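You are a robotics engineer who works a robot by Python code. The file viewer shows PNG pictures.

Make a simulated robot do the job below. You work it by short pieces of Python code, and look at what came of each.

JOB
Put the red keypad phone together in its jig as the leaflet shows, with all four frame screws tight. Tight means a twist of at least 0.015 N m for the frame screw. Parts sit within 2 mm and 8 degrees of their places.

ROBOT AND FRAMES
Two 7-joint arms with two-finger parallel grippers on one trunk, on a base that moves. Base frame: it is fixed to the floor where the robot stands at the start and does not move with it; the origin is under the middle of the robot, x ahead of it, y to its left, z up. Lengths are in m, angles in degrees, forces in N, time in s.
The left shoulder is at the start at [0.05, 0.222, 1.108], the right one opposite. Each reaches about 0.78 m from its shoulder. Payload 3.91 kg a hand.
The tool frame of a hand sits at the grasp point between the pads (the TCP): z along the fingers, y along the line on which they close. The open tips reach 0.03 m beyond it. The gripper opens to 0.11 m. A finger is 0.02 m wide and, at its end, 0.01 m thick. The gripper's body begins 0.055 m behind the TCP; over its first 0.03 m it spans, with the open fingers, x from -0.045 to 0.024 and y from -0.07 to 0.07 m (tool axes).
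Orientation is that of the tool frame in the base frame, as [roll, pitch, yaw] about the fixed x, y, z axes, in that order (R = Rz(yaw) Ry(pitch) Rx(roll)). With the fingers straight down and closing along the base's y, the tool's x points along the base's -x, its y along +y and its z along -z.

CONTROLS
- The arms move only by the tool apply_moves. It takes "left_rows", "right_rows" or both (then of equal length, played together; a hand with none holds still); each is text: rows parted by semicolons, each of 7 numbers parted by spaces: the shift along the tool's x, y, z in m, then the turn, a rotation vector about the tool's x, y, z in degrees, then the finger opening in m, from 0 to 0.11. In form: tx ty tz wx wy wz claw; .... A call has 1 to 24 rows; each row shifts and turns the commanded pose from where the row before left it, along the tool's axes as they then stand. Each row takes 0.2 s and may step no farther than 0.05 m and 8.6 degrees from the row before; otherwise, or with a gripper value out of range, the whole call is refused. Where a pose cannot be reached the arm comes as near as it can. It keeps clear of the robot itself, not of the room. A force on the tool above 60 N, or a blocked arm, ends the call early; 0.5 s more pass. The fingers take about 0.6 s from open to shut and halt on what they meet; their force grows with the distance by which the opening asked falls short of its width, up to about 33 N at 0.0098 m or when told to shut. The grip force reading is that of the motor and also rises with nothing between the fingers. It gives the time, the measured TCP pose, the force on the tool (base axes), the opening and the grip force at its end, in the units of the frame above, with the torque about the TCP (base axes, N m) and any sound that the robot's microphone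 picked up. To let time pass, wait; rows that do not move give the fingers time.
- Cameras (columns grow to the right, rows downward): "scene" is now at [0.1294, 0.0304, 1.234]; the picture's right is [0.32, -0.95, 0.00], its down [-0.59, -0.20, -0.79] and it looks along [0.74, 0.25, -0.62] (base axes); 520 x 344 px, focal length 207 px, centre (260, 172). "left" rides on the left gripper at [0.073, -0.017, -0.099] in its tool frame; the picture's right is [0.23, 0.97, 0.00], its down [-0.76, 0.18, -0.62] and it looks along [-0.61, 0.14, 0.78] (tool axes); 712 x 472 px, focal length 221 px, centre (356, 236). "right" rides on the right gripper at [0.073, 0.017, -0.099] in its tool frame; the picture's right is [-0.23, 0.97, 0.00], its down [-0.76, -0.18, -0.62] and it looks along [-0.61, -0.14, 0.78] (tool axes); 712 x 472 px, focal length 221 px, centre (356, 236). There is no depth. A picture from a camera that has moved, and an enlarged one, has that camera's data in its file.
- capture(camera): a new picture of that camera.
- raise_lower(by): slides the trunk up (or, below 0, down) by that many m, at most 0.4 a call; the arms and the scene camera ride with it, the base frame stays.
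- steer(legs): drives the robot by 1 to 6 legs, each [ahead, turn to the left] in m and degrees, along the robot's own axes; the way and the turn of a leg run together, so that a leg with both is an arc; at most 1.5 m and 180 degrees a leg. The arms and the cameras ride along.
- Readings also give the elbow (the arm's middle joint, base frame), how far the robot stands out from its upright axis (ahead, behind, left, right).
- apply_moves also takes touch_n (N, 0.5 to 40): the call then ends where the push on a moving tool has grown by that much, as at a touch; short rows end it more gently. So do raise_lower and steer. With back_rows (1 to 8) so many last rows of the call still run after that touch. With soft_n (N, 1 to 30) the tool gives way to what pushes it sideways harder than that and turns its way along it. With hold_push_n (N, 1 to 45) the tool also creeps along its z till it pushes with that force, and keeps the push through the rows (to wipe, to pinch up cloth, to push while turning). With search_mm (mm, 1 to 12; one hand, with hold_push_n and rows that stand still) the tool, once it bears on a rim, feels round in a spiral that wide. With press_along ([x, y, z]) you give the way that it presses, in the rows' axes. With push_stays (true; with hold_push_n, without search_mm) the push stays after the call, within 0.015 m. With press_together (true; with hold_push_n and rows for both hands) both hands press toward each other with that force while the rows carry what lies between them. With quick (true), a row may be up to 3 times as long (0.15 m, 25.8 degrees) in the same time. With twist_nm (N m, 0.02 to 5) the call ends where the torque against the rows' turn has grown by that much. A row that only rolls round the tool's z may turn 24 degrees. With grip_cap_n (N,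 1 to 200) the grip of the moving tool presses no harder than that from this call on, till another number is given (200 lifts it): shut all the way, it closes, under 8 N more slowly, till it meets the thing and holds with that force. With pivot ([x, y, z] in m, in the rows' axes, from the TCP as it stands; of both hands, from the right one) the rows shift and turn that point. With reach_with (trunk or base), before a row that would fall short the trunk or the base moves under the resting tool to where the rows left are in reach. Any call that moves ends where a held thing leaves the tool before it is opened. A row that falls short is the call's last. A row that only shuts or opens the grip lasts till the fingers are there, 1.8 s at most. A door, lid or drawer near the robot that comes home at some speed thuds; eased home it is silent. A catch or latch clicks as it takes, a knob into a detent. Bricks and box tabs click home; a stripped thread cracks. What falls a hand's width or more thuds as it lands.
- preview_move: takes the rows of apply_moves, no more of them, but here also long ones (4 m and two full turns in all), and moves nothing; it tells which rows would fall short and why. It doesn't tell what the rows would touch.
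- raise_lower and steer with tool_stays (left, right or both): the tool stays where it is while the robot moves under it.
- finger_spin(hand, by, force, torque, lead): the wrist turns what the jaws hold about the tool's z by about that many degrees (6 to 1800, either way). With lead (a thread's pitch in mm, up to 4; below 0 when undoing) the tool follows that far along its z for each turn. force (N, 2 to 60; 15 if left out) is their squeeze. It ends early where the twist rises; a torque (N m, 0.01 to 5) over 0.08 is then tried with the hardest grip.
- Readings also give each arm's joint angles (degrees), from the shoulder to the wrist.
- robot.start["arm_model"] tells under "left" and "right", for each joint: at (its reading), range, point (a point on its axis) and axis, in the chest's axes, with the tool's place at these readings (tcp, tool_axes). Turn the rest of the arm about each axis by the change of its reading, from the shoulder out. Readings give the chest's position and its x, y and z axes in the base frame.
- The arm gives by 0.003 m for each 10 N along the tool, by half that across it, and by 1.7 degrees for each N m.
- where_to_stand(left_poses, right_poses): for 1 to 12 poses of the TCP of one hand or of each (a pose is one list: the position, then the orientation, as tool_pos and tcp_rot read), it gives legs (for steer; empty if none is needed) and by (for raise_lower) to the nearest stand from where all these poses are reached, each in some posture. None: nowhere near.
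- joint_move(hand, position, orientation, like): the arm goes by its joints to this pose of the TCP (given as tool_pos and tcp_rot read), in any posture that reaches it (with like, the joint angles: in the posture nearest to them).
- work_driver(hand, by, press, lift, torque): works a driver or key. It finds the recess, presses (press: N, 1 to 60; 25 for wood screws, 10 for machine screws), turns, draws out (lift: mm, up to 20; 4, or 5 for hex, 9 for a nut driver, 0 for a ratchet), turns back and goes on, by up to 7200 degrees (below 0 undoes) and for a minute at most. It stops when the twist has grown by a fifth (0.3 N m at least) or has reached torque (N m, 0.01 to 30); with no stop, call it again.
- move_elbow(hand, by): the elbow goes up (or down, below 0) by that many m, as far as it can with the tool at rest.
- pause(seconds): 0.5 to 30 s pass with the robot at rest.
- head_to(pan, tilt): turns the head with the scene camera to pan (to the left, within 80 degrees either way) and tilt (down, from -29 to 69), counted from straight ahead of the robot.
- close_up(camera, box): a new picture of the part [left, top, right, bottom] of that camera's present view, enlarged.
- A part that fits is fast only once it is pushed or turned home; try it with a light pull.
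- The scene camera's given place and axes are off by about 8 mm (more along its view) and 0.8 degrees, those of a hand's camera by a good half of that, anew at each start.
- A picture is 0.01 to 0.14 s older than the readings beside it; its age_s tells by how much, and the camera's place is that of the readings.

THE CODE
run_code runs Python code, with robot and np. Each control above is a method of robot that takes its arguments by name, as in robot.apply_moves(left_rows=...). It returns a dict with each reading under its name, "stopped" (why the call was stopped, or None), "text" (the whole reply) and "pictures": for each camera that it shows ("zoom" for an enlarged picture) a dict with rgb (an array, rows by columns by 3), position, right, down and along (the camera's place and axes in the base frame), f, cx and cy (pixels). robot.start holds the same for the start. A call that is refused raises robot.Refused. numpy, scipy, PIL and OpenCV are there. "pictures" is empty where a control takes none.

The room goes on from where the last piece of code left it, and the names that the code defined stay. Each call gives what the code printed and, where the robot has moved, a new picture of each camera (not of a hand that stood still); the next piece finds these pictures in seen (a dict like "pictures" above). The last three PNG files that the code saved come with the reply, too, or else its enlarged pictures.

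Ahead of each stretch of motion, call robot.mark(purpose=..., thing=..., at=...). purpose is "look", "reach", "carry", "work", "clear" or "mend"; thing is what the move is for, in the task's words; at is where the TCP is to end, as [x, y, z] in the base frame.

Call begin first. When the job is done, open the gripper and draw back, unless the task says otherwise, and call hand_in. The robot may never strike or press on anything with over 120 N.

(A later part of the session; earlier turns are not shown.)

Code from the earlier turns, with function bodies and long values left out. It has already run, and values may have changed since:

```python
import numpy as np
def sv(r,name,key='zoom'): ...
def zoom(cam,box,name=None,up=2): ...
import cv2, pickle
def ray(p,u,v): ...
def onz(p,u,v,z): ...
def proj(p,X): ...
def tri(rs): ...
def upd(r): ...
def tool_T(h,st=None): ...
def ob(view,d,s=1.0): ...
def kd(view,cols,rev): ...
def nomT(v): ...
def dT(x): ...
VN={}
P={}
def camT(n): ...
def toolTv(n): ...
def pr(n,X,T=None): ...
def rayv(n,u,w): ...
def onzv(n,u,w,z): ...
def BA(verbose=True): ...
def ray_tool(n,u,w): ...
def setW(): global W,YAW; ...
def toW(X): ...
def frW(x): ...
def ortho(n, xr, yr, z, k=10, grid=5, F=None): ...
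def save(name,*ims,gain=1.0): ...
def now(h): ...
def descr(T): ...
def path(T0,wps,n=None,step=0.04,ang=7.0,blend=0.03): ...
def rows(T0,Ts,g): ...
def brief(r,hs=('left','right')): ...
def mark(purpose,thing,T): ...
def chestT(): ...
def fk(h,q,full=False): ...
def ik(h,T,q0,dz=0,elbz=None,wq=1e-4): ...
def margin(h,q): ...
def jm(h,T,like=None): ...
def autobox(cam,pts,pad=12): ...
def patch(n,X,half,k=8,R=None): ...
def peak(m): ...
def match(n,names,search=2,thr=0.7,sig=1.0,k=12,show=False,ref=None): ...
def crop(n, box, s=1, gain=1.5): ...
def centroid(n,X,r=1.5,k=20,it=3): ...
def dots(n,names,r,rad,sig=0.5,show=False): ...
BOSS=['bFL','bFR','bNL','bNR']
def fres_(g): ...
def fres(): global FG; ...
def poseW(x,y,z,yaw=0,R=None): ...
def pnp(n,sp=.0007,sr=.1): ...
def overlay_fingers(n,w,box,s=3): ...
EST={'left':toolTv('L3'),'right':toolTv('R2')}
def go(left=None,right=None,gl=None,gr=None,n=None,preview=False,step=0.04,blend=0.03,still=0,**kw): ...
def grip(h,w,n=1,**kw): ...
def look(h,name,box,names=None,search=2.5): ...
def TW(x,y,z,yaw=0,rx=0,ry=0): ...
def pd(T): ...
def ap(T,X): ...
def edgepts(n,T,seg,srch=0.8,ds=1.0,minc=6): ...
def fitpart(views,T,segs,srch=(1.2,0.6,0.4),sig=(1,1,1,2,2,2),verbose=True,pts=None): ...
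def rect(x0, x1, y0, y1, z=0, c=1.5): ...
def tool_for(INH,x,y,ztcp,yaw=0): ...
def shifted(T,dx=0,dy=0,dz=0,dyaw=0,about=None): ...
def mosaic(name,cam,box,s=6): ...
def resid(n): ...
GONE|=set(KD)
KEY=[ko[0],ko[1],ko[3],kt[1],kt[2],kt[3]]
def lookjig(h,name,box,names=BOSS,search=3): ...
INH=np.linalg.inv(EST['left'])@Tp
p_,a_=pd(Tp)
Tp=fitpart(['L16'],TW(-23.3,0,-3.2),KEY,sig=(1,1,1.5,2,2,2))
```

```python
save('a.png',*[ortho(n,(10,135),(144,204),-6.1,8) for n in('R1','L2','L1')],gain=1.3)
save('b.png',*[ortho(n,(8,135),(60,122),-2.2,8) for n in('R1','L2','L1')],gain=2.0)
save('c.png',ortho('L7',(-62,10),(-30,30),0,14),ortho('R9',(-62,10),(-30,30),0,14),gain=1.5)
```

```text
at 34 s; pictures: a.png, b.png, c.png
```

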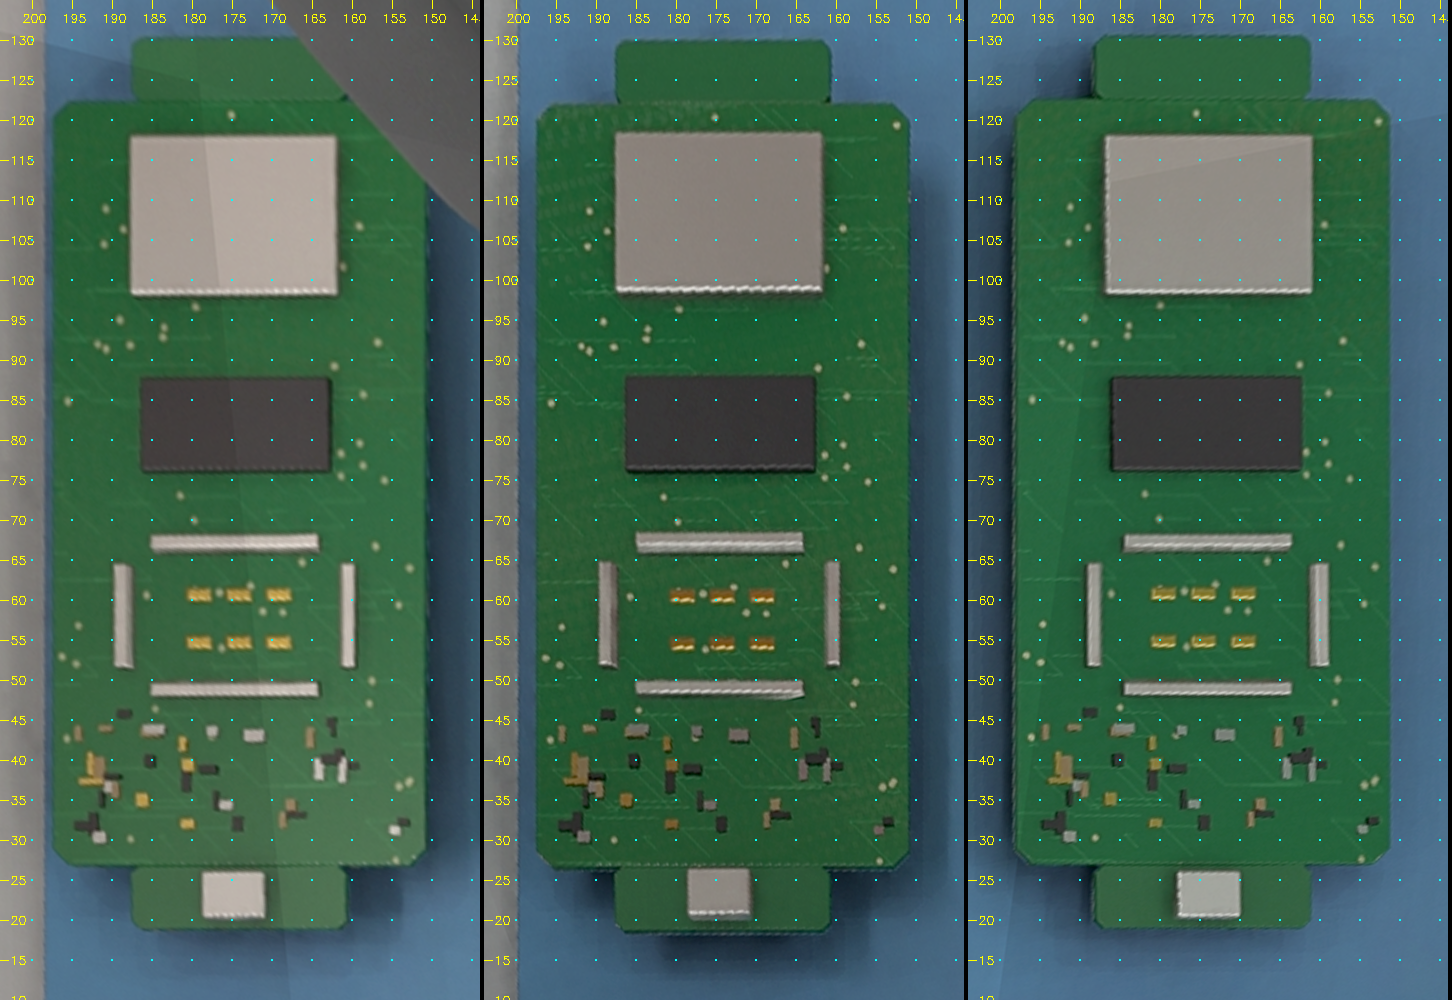

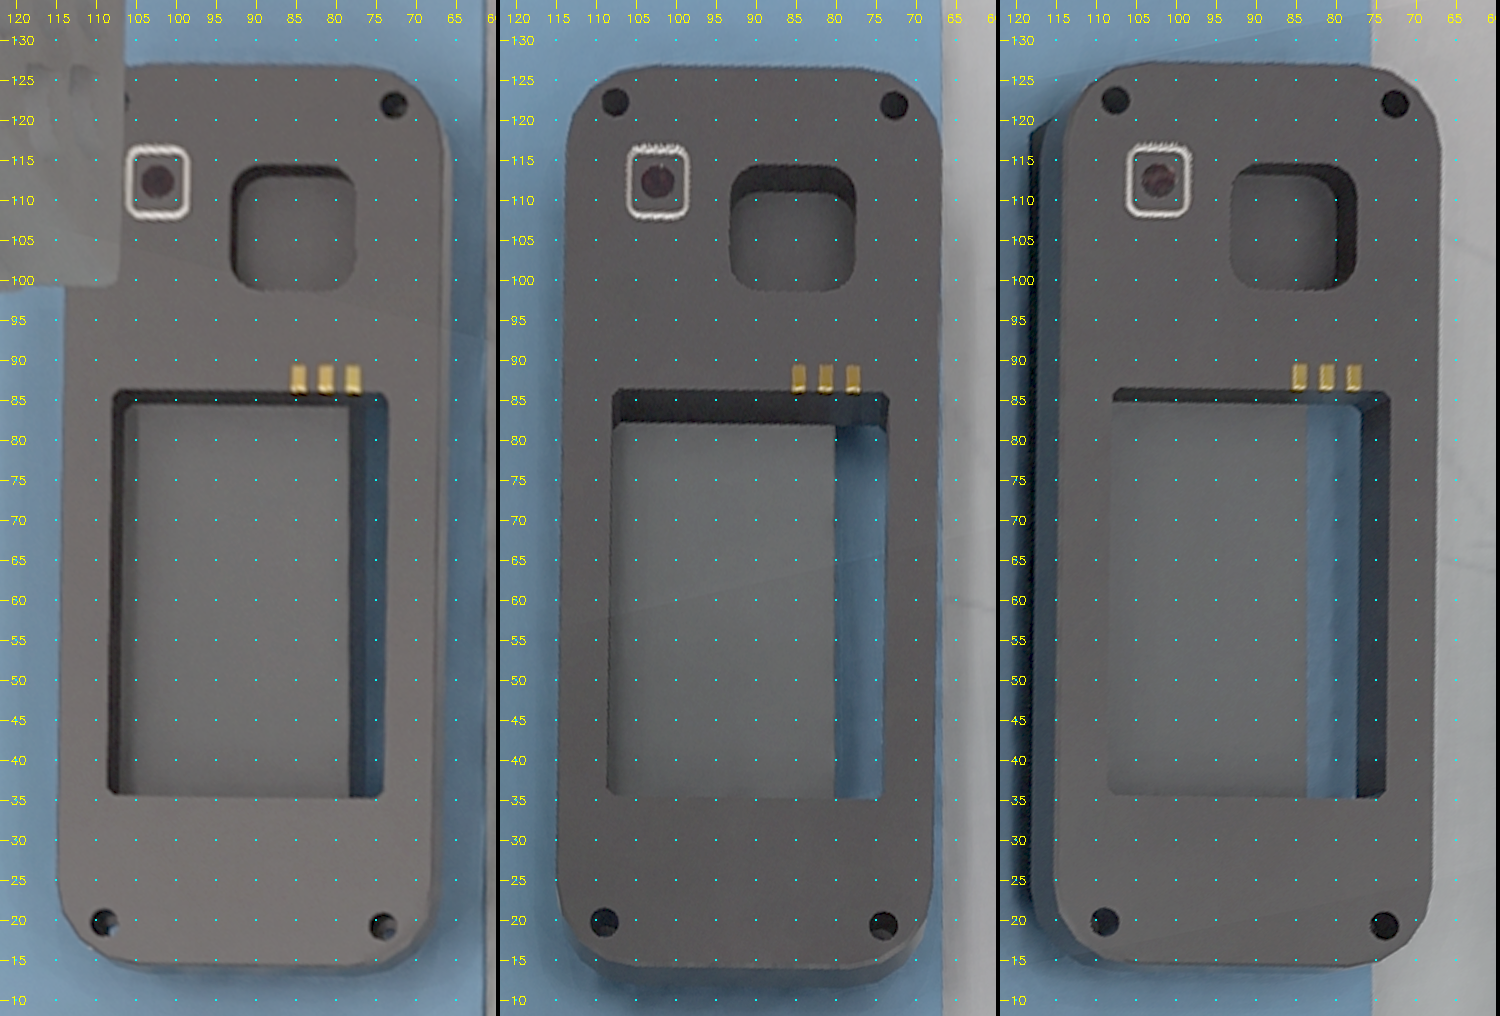

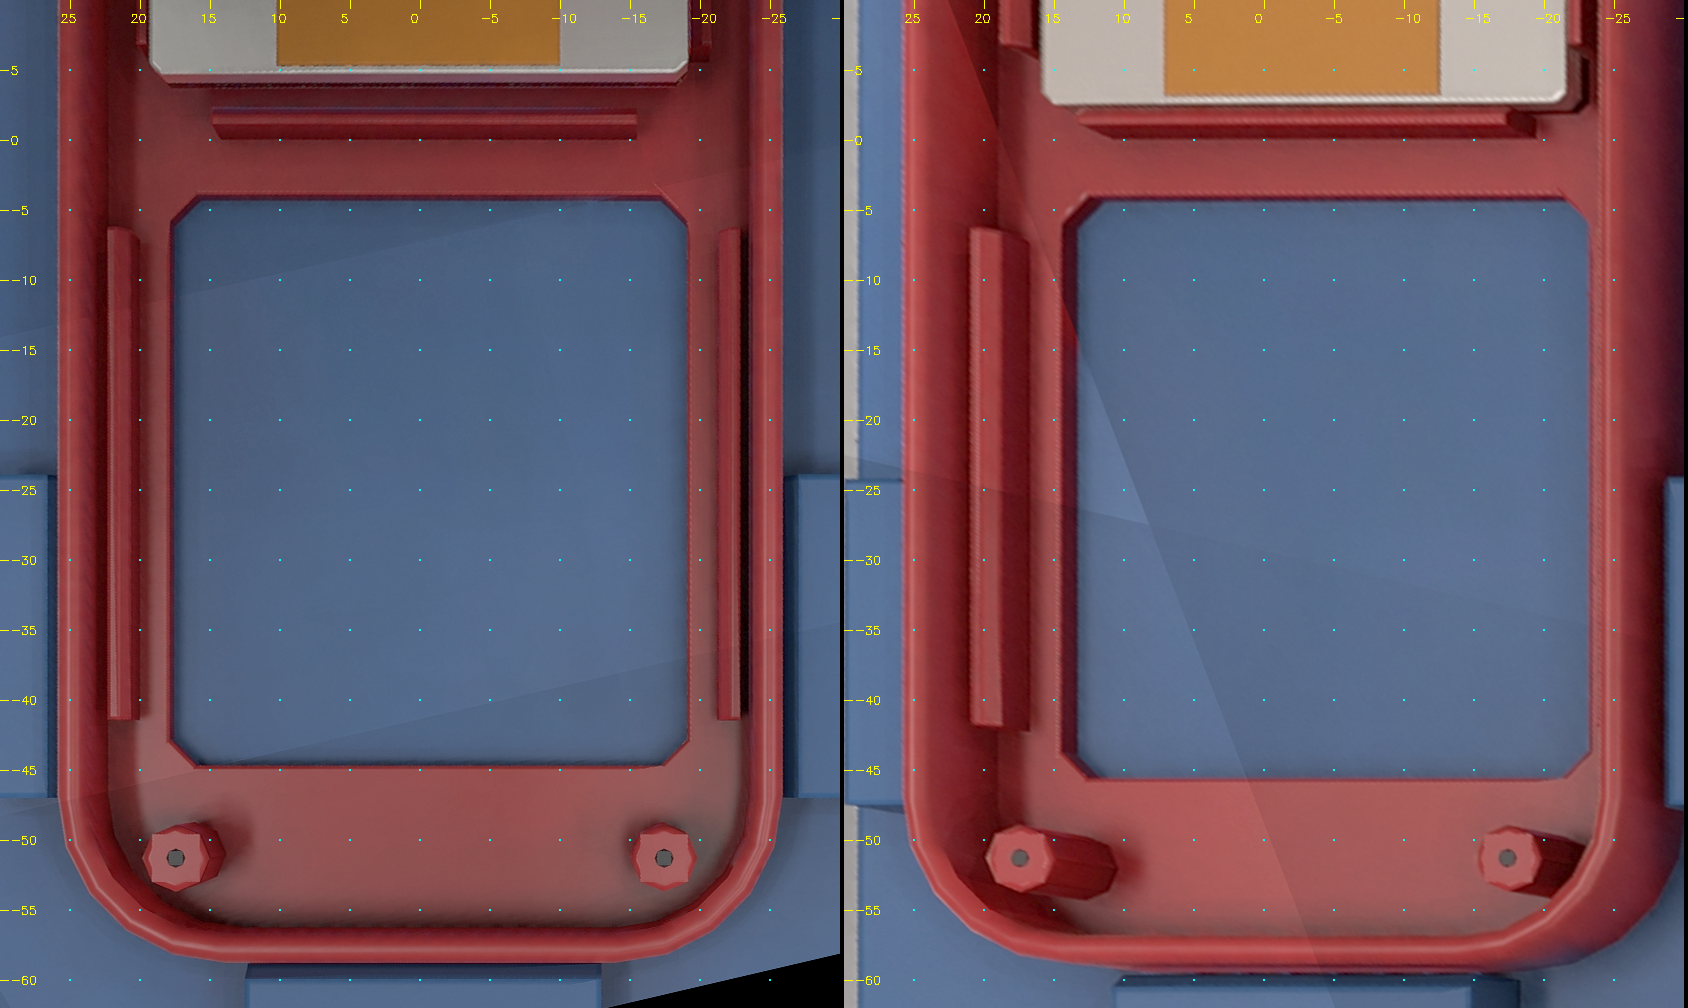

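```python
bo=rect(-47.8,47.8,-23.3,23.3,0,3);bt=rect(-55.75,55.75,-13.4,13.4,0,2)
BRD=[bo[1],bo[3],bt[0],((47.8,21,0),(47.8,15,0)),((47.8,-15,0),(47.8,-21,0)),((49,13.4,0),(54,13.4,0)),((54,-13.4,0),(49,-13.4,0)),((-54,13.4,0),(-49,13.4,0)),((-49,-13.4,0),(-54,-13.4,0))]
Tb=fitpart(['R1','L2','L1'],TW(74.8,174.4,-6.5),BRD,sig=(1,1,1,.3,.3,1))
bc,ba=pd(Tb)
mark('reach','board',poseW(bc[0],bc[1],21.7))
r=go(left=[shifted(EST['left'],0,0,24),poseW(bc[0]-10,bc[1]-18,56,ba[2]),poseW(bc[0],bc[1],35,ba[2])],gl=lambda s:0.047 if s<0.2 else 0.061,step=0.035,blend=0.025)
look('left','L17',[60,0,520,280],[k for k in P if k not in GONE and k not in BOSS])
print(resid('L17'))
Tb2=fitpart(['L17'],Tb,BRD,sig=(1,1,.2,.2,.2,1))
save('a.png',ortho('L17',(10,135),(144,204),-6.5,8),gain=1.3)
```

```text
part [ 75.01 174.45  -6.66] [-0.48  0.06 -0.03]
   R1 [(0, 89, 0.12), (1, 81, 0.06), (2, 18, -0.03), (3, 6, -0.05), (5, 5, 0.16), (7, 5, 0.12), (8, 5, 0.06)]
   L2 [(0, 89, 0.06), (1, 89, 0.1), (2, 22, -0.12), (3, 6, -0.1), (4, 6, -0.23), (5, 5, 0.06), (6, 5, 0.37), (7, 5, -0.05), (8, 5, 0.14)]
   L1 [(0, 68, 0.32), (1, 89, 0.13), (2, 22, 0.15), (3, 6, 0.15), (4, 6, 0.04), (5, 4, -0.23), (6, 5, 0.19), (7, 3, -0.23), (8, 5, 0.25)]
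t 36.8 stopped: None
left [ 76.18 171.61  33.82] [ 0.26  0.08 -0.12] F [-0.7, -0.1, 0.1] Tq [-0.02, 0.01, -0.02] w 0.0608 gf 0.0 q [80.0, 29.9, -87.1, 86.7, 81.4, -87.6, 58.0]
  > left joints allow a turn about the tool's z of: [230.0, -110.0]
L17 9 pts rms 1.45 corr [ 0.14  1.24 -0.97] [ 0.1  -0.04  0.11] tool [ 76.05 172.85  34.8 ] [ 0.17  0.04 -0.24]
L17 9 pts rms 1.45 corr [ 0.14  1.24 -0.98] [ 0.09 -0.04  0.11] tool [ 76.05 172.85  34.81] [ 0.17  0.04 -0.23]
{'fNL': [-0.02, -0.06], 'fNR': [-0.01, 0.03], 'fFR': [-0.1, -0.0], 'mLFR': [0.11, 0.25], 'mLFL': [-0.02, -0.24], 'shNL': [0.25, 0.05], 'shNR': [0.09, -0.16], 'shFR': [-0.05, 0.26], 'shFL': [-0.15, -0.02]}
part [ 74.72 174.27  -6.58] [-0.26 -0.05 -0.03]
   L17 [(0, 89, 0.01), (1, 89, -0.0), (2, 22, -0.01), (3, 6, 0.04), (4, 6, -0.03), (5, 5, 0.01), (6, 5, 0.06), (7, 5, 0.1), (8, 5, 0.04)]
at 37 s; pictures: scene, left, a.png
```

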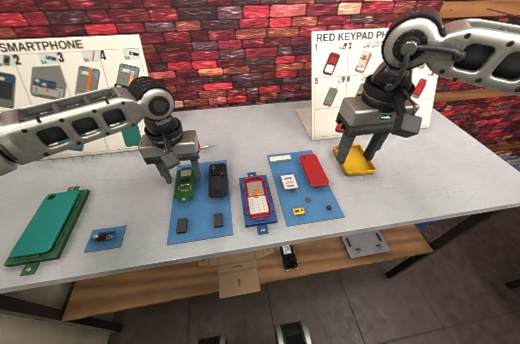

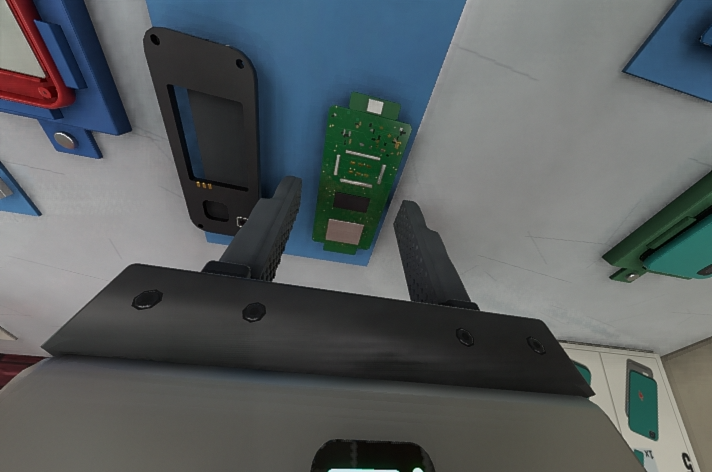

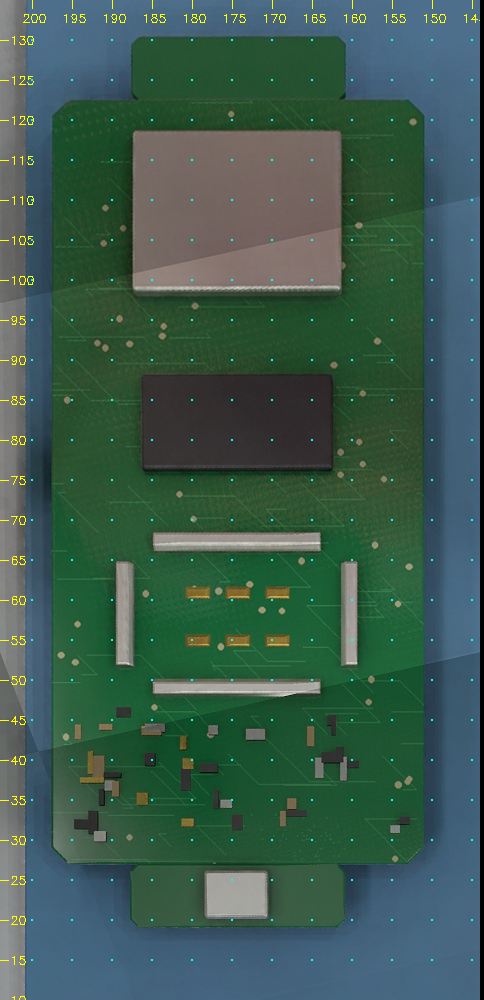

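```python
BRD=BRD+[((-55.65,-11.5,0),(-55.65,-5,0)),((-55.65,5,0),(-55.65,11.5,0))]
Tb2=fitpart(['L17'],Tb,BRD,sig=(1,1,.2,.2,.2,1));bc,ba=pd(Tb2)
r=go(left=poseW(bc[0],bc[1],21.4,ba[2]),n=4)
r=grip('left',0,grip_cap_n=6)
GONE|={'shNL','shNR','shFL','shFR'}
look('left','L18',[60,0,520,280],[k for k in P if k not in GONE and k not in BOSS])
Tb4=fitpart(['L18'],Tb2,BRD,sig=(1,1,.3,.5,.5,2));INH=np.linalg.inv(EST['left'])@Tb4;print(INH[:3,3])
save('a.png',ortho('L18',(10,135),(144,204),-6.5,5),gain=1.3)
```

```text
part [ 74.73 174.27  -6.58] [-0.26 -0.05 -0.03]
   L17 [(0, 89, 0.01), (1, 89, -0.0), (2, 22, -0.01), (3, 6, 0.04), (4, 6, -0.03), (5, 5, 0.01), (6, 5, 0.06), (7, 5, 0.1), (8, 5, 0.03), (9, 6, -0.0), (10, 6, 0.01)]
t 37.8 stopped: None
left [ 74.68 175.09  21.3 ] [ 0.26  0.02 -0.16] F [-0.7, 1.0, 0.5] Tq [-0.01, -0.01, -0.01] w 0.0608 gf 0.0 q [78.6, 30.1, -87.6, 86.8, 80.2, -86.3, 58.0]
  > left joints allow a turn about the tool's z of: [230.0, -110.0]
t 39.7 stopped: None
left [ 74.5  174.57  21.5 ] [-0.14  0.16 -0.18] F [-0.4, -1.1, 0.3] Tq [-0.03, -0.02, 0.0] w 0.0463 gf 6.9 q [78.5, 30.4, -87.4, 86.8, 80.4, -86.1, 57.8]
  > left joints allow a turn about the tool's z of: [230.0, -110.0]
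L18 4 pts rms 1.41 corr [0.19 0.4  0.16] [ 0.03 -0.01  0.08] tool [ 74.31 174.97  21.34] [-0.17  0.15 -0.26]
L18 4 pts rms 1.41 corr [0.19 0.41 0.16] [ 0.04 -0.01  0.08] tool [ 74.31 174.98  21.34] [-0.17  0.15 -0.26]
part [ 74.86 174.73  -6.39] [ 0.14  0.09 -0.29]
   L18 [(0, 83, -0.0), (1, 89, -0.0), (2, 22, 0.01), (3, 6, 0.0), (4, 6, -0.01), (5, 5, 0.0), (6, 5, 0.05), (7, 5, 0.07), (8, 5, 0.05), (9, 6, -0.0), (10, 6, 0.0)]
[-0.0006 -0.0002  0.0277]
at 40 s; pictures: scene, left, a.png
```

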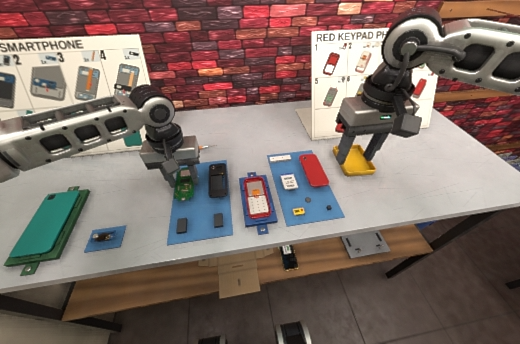

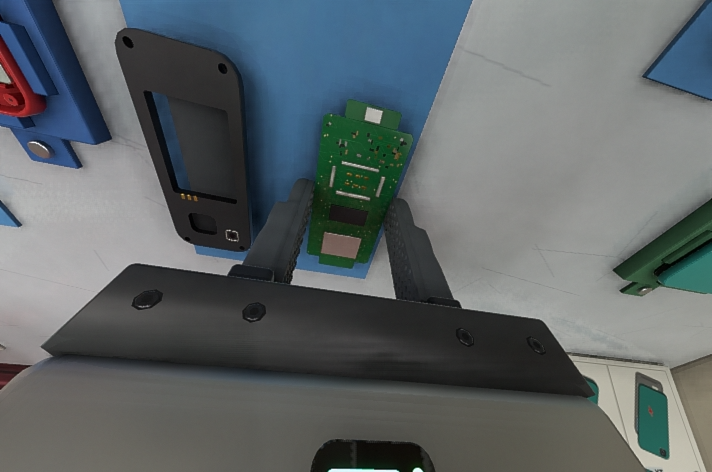

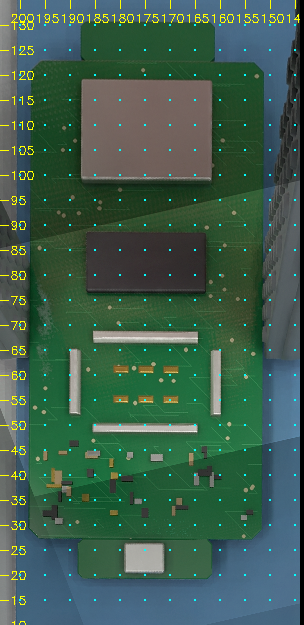

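```python
T=tool_for(INH,0,0,34.5)
mark('carry','board',tool_for(INH,0,0,30.5))
r=go(left=[shifted(EST['left'],0,0,30),tool_for(INH,0,0,54),T],step=0.03,blend=0.025)
lookjig('left','L19',[255,30,480,290]);print(resid('L19'))
Tp=fitpart(['L19'],EST['left']@INH,BRD,sig=(1,1,.3,.5,.5,2));print((np.linalg.inv(EST['left'])@Tp)[:3,3])
save('a.png',ortho('L19',(-65,65),(-30,30),0,7),gain=1.3)
```

```text
t 42.6 stopped: None
left [ 0.2   0.23 33.3 ] [-0.1   0.16  0.33] F [-0.6, 0.9, -1.1] Tq [0.02, -0.02, -0.01] w 0.0463 gf 7.1 q [79.0, 5.0, -88.7, 84.1, 79.1, -89.1, 80.8]
  > left joints allow a turn about the tool's z of: [250.0, -90.0]
L19 2 pts rms 0.52 corr [ 0.15 -0.53 -0.78] [ 0.    0.01 -0.02] tool [ 0.05 -0.3  34.09] [-0.1   0.18  0.35]
L19 2 pts rms 0.07 corr [ 0.25 -0.64 -1.43] [ 0.    0.02 -0.03] tool [-0.05 -0.4  34.74] [-0.11  0.19  0.36]
{'bNL': [0.0, -0.01], 'bNR': [-0.0, 0.01]}
part [ 0.02 -0.47  8.94] [0.58 1.64 0.25]
   L19 [(0, 75, 0.04), (1, 88, -0.0), (2, 20, -0.03), (3, 5, -0.36), (4, 6, 0.0), (5, 5, -0.21), (6, 5, 0.11), (8, 5, 0.25), (9, 6, -0.02), (10, 6, -0.01)]
[-0.0002 -0.      0.0258]
at 43 s; pictures: scene, left, a.png
```

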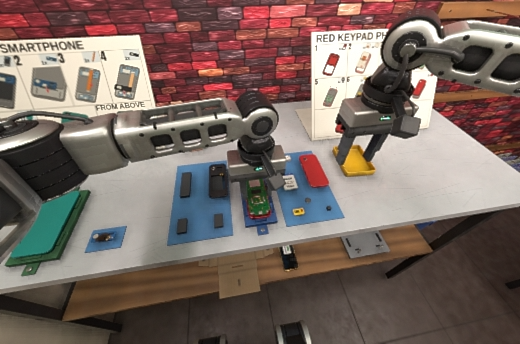

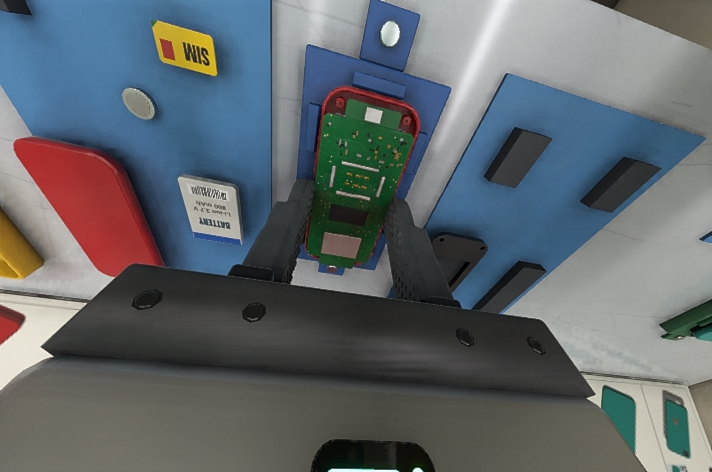

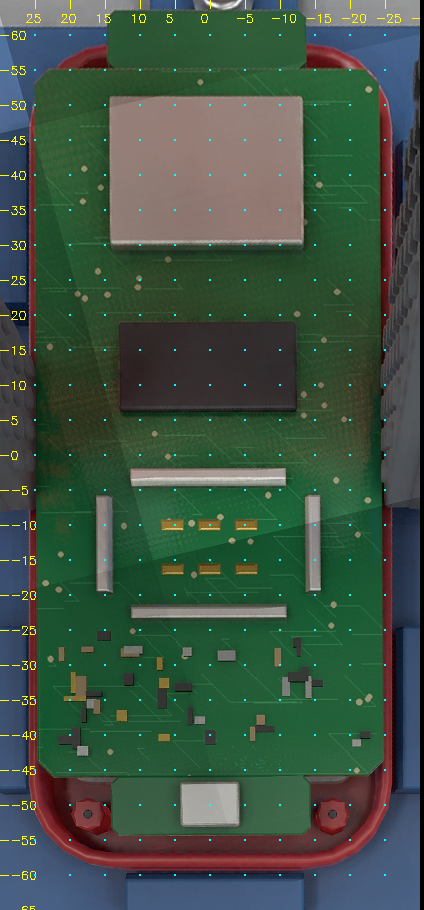

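```python
def partpts(n,T,ref,Tref,pts,half=1.2,search=1.2,thr=0.75,k=14):
    out=[]
    for X in pts:
        a,ok=patch(ref,ap(Tref,X),half,k,Tref[:3,:3]);b,ok2=patch(n,ap(T,X),half+search,k,T[:3,:3])
        if not(ok and ok2):continue
        d,sc=peak(cv2.matchTemplate(cv2.GaussianBlur(b,(0,0),1.5),cv2.GaussianBlur(a,(0,0),1.5),cv2.TM_CCOEFF_NORMED))
        if sc>thr: out.append((n,np.array(X,float),pr(n,ap(T,np.array(X)+[d[0]/k,d[1]/k,0]))))
    return out
vias=[(120.8,175.1),(119.8,152.4),(109,190.9),(106.8,159.2),(104.6,191.1),(96.8,179.7),(95.2,189),(92.3,156.9),(92,187.8),(85,195.6),(85.8,158.8),(75.1,156),(73.2,181.6),(66.9,157.2),(64.2,152.9),(59.6,154.3),(57,194.3),(53.1,196.3),(50.2,157.6),(47.2,158),(42.9,195.8),(37,154.3),(30.4,187.9),(27.7,154.7)]
VIA=[(np.linalg.inv(Tb2)@np.r_[frW([x,y,-6.58]),1])[:3]*1e3*[1,1,0] for x,y in vias]
def fitpts(views,T,ref,Tref,pts,sig=(2,2,2,3,3,3),segs=[]):
    for sr in(1.5,0.6):
        pp=sum([partpts(n,T,ref,Tref,pts,search=sr) for n in views],[])
        T=fitpart(views,T,segs,srch=(0.5,),sig=sig,pts=pp,verbose=False)
    e=[np.linalg.norm(pr(n,ap(T,X))-uv) for n,X,uv in pp]
    print('pts',[sum(q[0]==n for q in pp) for n in views],'med %.2f'%np.median(e),*pd(T));return T
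Tb4=fitpts(['L18'],Tb4,'L17',Tb2,VIA);print((np.linalg.inv(toolTv('L18'))@Tb4)[:3,3])
Tp=fitpts(['L19'],Tp,'L17',Tb2,VIA);print((np.linalg.inv(EST['left'])@Tp)[:3,3])
lookjig('right','R19',[500,0,680,200]);print(resid('R19'))
Tp2=fitpts(['L19','R19'],Tp,'L17',Tb2,VIA)
save('a.png',crop('R19',[520,10,660,190],1,1.2))
```

```text
pts [24] med 0.08 [ 74.88 174.72  -6.43] [ 0.15  0.03 -0.28]
[-0.0006 -0.0002  0.0278]
pts [23] med 0.06 [ 0.52 -0.62  6.95] [0.23 0.06 0.34]
[-0.0007 -0.0002  0.0278]
Traceback (most recent call last):
  File "code32", line 9, in lookjig
    match(name,names,search=search,thr=0.7);pnp(name)
                                            ~~~^^^^^^
  File "code21", line 6, in pnp
    s=least_squares(f,np.zeros(6),x_scale=1e-3,loss='soft_l1',f_scale=2);VN[n]=s.x
  File "code21", line 5, in f
    VN[n]=x;return np.r_[((pr(n,X)-q[:,:2])/q[:,2:3]).ravel(),x/np.array([sp]*3+[np.radians(sr)]*3)]
                           ~~^^^^^
  File "code10", line 30, in pr
    v=V[n];T=camT(n) if T is None else T;Y=(np.asarray(X,float)-T[:3,3])@T[:3,:3]
                                            ~~~~~~~~~~~~~~~~~~~^~~~~~~~
ValueError: operands could not be broadcast together with shapes (0,) (3,)
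at 43 s; pictures: 449_zoom.png, 450_zoom.png, 451_zoom.png
```

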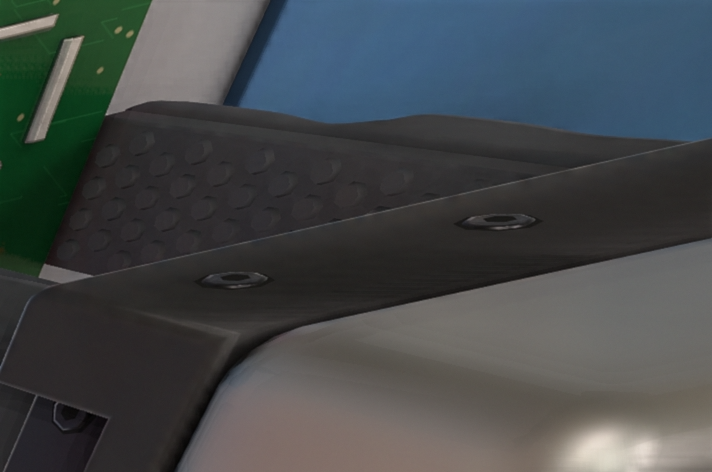

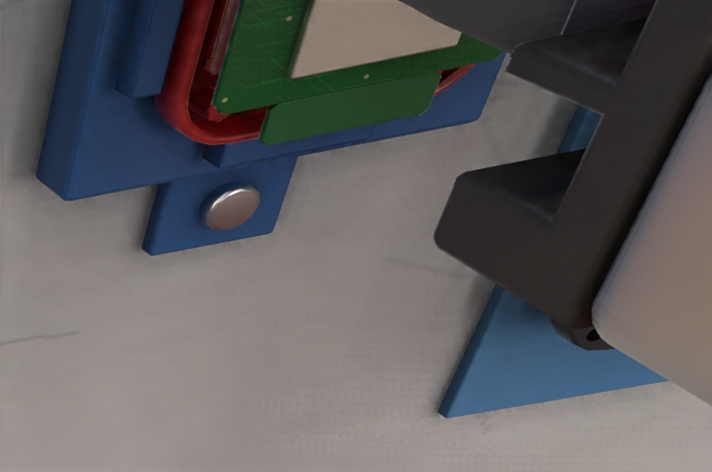

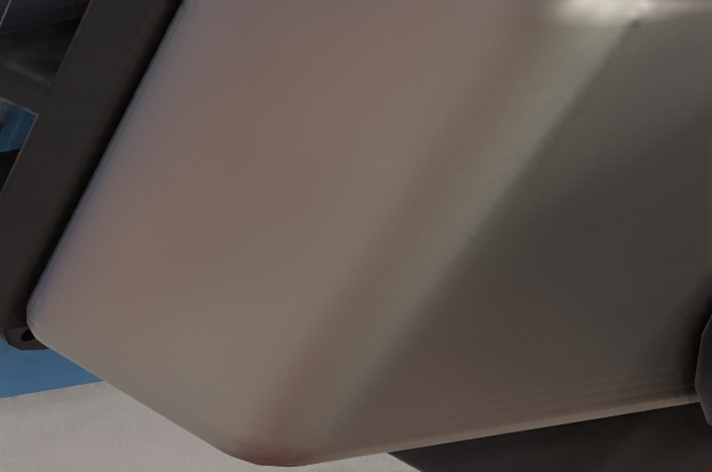

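```python
INH=np.linalg.inv(EST['left'])@Tp
def correct(h,Tp,x,y,yaw,ztcp,n=3,gain=1.0,**kw):
    p_,a_=pd(Tp);z=toW(EST[h][:3,3])[2]
    return go(**{h:shifted(EST[h],(x-p_[0])*gain,(y-p_[1])*gain,ztcp-z,(yaw-a_[2])*gain,about=Tp[:3,3])},n=n,**kw)
r=correct('left',Tp,0,0,0,30.6,n=4)
lookjig('left','L20',[255,30,480,290]);print(resid('L20'))
Tp=fitpts(['L20'],EST['left']@INH,'L17',Tb2,VIA)
save('a.png',ortho('L20',(-65,65),(-30,30),0,7),gain=1.3)
```

```text
t 43.6 stopped: None
left [-1.    1.59 29.62] [ 0.02  0.18 -0.12] F [0.6, -0.5, 0.4] Tq [0.0, 0.02, 0.0] w 0.0463 gf 6.8 q [78.5, 5.0, -89.0, 84.1, 78.8, -88.9, 80.3]
  > left joints allow a turn about the tool's z of: [250.0, -90.0]
L20 3 pts rms 0.19 corr [ 0.02 -1.28 -0.54] [ 0.02 -0.02 -0.01] tool [-1.02  0.3  30.15] [ 0.    0.16 -0.11]
L20 3 pts rms 0.07 corr [ 0.07 -1.29 -0.66] [ 0.02 -0.06 -0.01] tool [-1.07  0.29 30.28] [-0.    0.12 -0.11]
{'bFR': [-0.01, -0.0], 'bNL': [-0.0, 0.0], 'bNR': [0.0, -0.0]}
pts [23] med 0.06 [-0.48  0.13  2.49] [ 0.33 -0.01 -0.13]
at 44 s; pictures: scene, left, a.png
```

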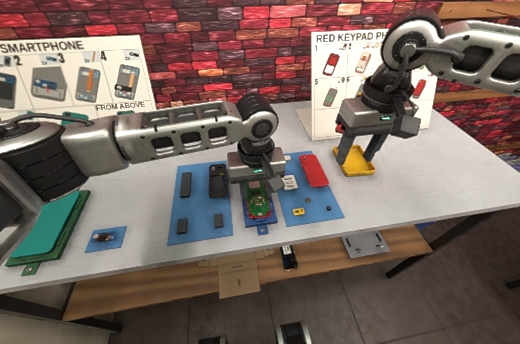

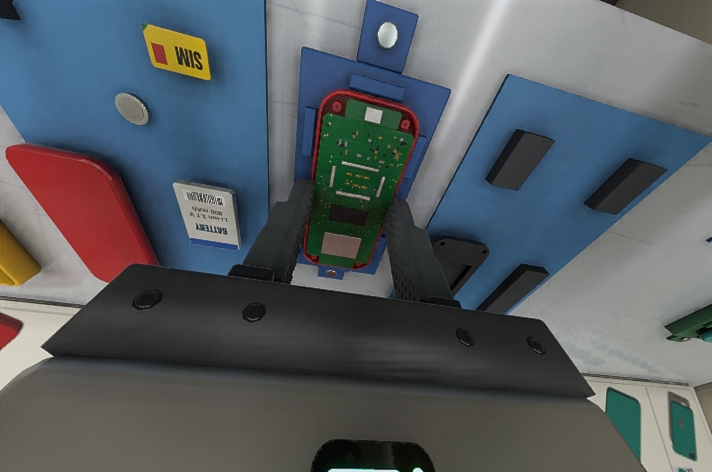

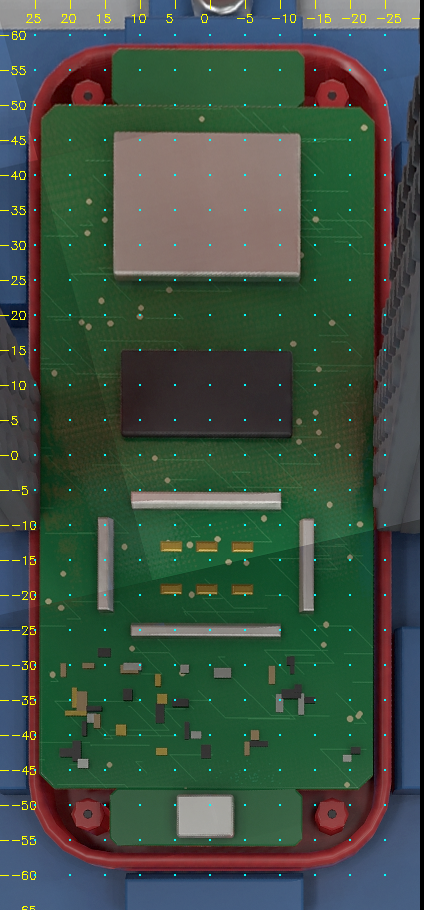

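```python
mark('clear','board',EST['left'])
r=grip('left',0.053)
lookjig('left','L21',[255,30,480,290]);print(resid('L21'))
Tp=fitpts(['L21'],TW(-0.3,0.1,-1.9),'L17',Tb2,VIA)
save('a.png',ortho('L21',(-65,65),(-30,30),-1.9,8),gain=1.3)
```

```text
t 44.5 stopped: None
left [-0.77  1.66 29.59] [-0.02  0.2  -0.11] F [0.6, 0.1, 0.2] Tq [-0.01, 0.0, 0.01] w 0.0536 gf 0.0 q [78.5, 5.1, -89.0, 84.1, 78.8, -88.8, 80.3]
  > left joints allow a turn about the tool's z of: [250.0, -90.0]
L21 4 pts rms 0.20 corr [ 0.03 -1.33 -0.61] [ 0.01 -0.02  0.02] tool [-0.8   0.33 30.2 ] [-0.03  0.18 -0.13]
L21 4 pts rms 0.10 corr [ 0.05 -1.33 -0.62] [ 0.02 -0.04  0.03] tool [-0.82  0.33 30.2 ] [-0.04  0.15 -0.14]
{'bFL': [0.0, -0.01], 'bFR': [-0.01, 0.02], 'bNL': [0.0, 0.0], 'bNR': [-0.0, -0.0]}
pts [23] med 0.06 [-0.23  0.1  -1.29] [-0.2  -0.06 -0.16]
at 45 s; pictures: scene, left, a.png
```

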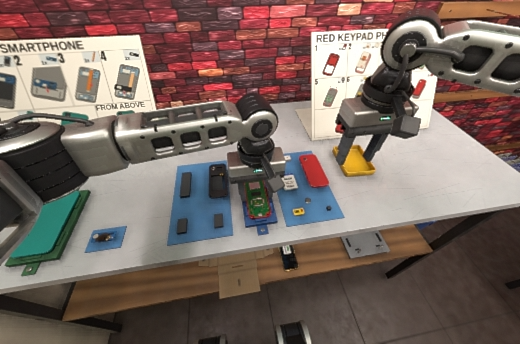

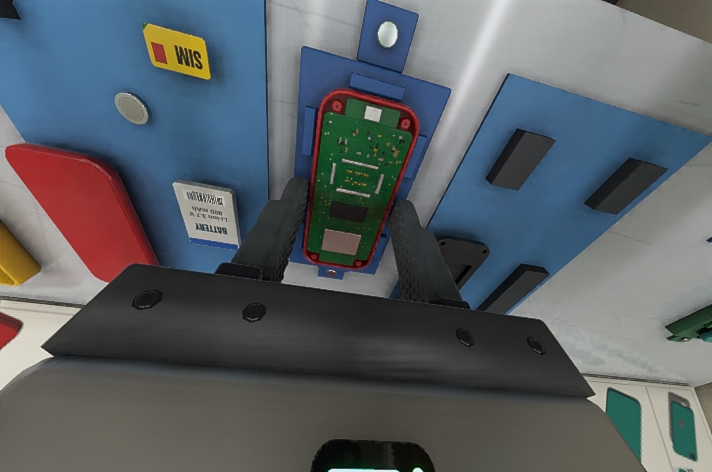

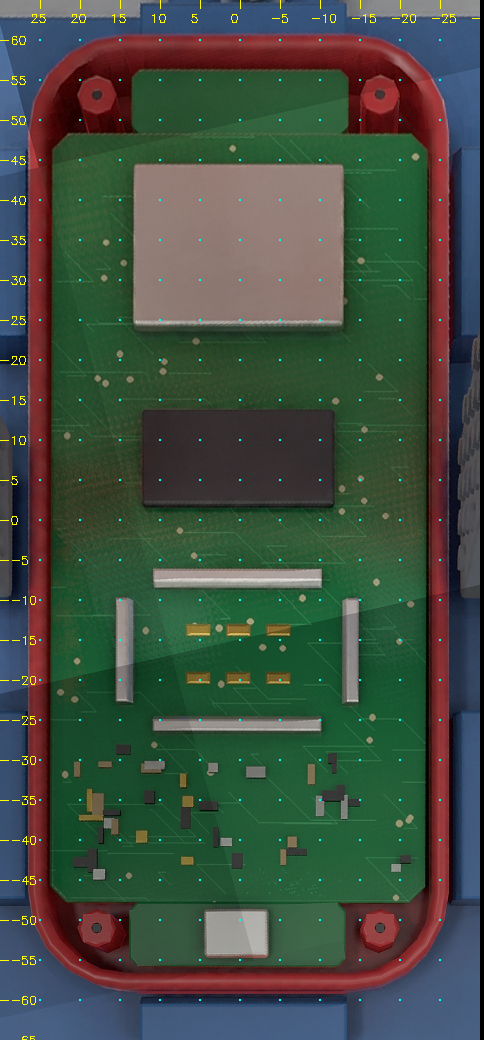

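```python
TBOARD=Tp.copy()
mosaic('L21b','left',[415,215,515,300])
save('a.png',crop('L17',[130,15,280,245],1,2.2))
save('b.png',crop('R9',[590,90,705,215],2,2.2))
save('c.png',crop('L21b',[415,215,515,300],1.6,2.4),crop('L3',[295,245,365,295],1.6,2.4))
```

```text
at 45 s; pictures: a.png, b.png, c.png
```

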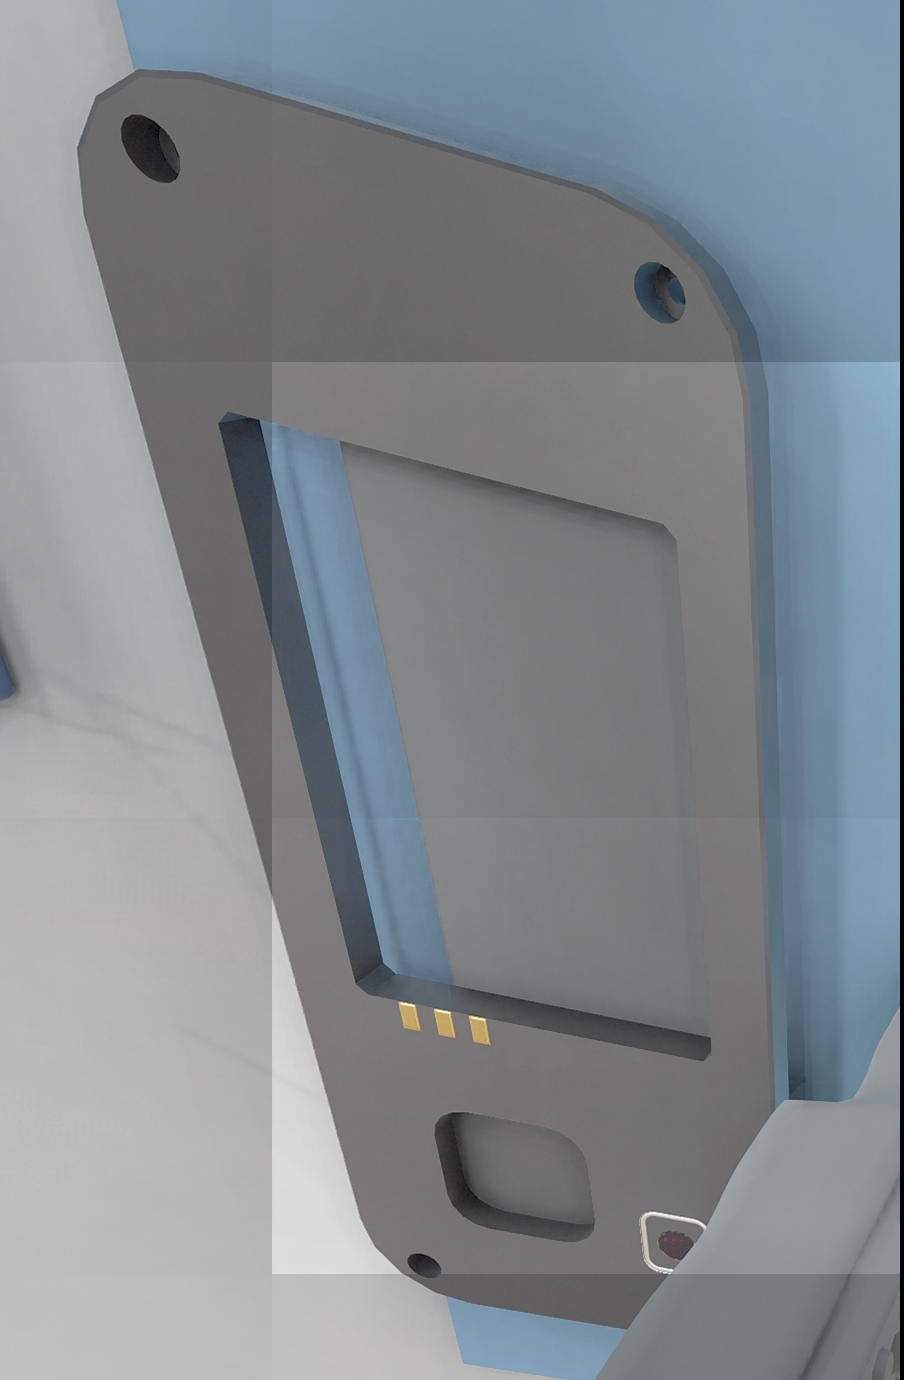

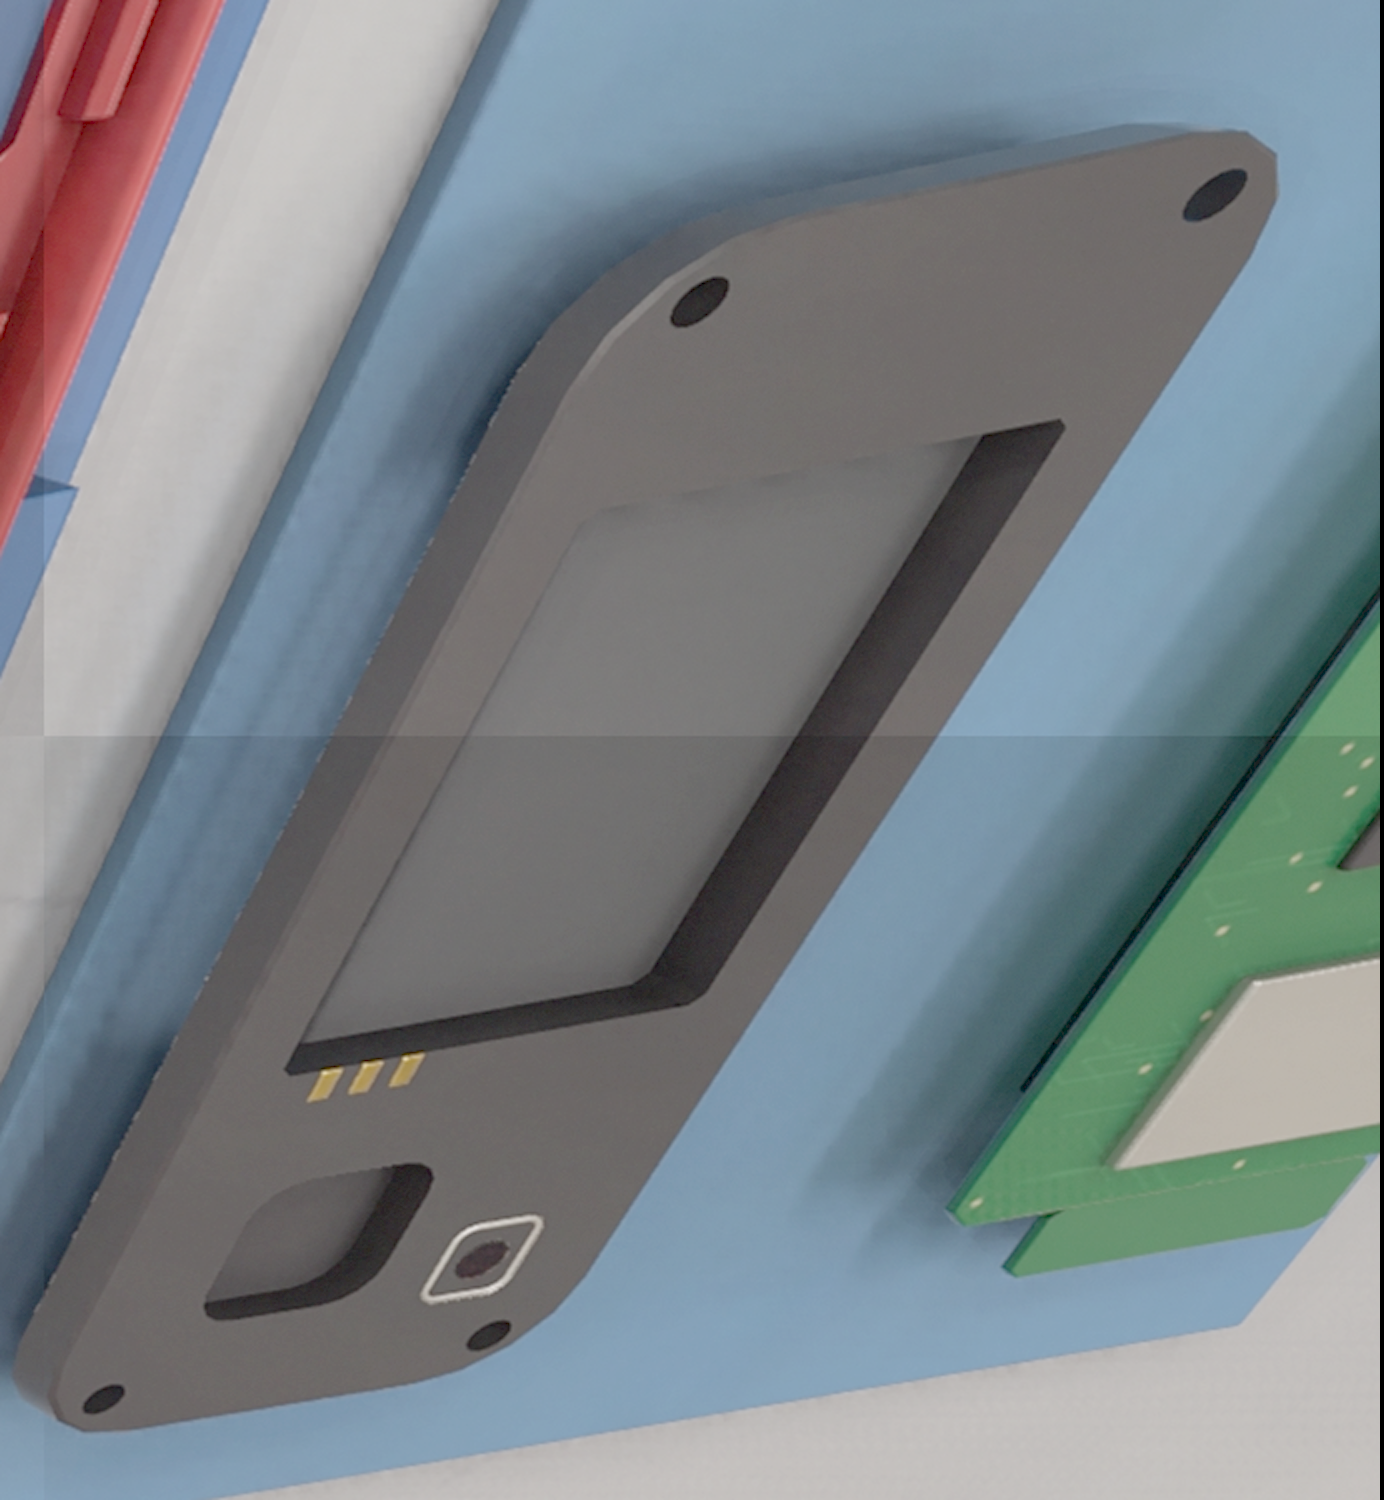

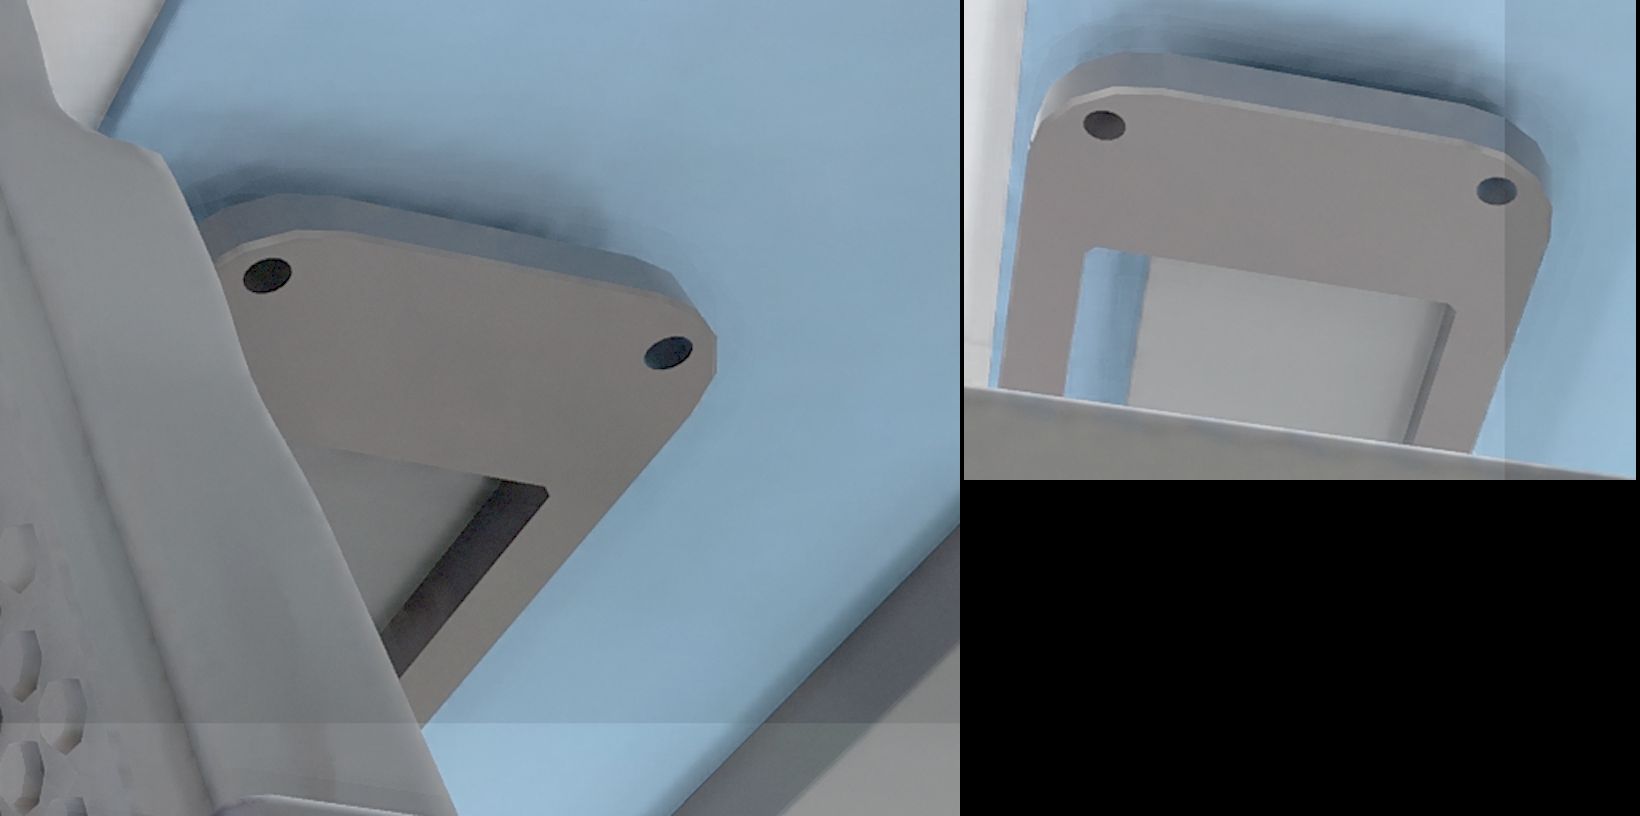

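```python
mosaic('L21w','left',[120,0,560,290]);VN['L21w']=VN['L21'].copy()
dots('L21w',BOSS,1.5,(0.5,0.8),sig=0.3);pnp('L21w')
save('a.png',ortho('L21w',(-100,85),(-130,80),-3,6,10),gain=1.3)
save('b.png',ortho('R12',(-100,85),(-50,50),-3,6,10),ortho('L16',(-100,85),(-50,50),-3,6,10),gain=1.3)
```

```text
L21w 4 pts rms 0.08 corr [ 0.05 -1.32 -0.62] [ 0.04 -0.05  0.03] tool [-0.83  0.34 30.21] [-0.06  0.14 -0.13]
at 45 s; pictures: a.png, b.png
```

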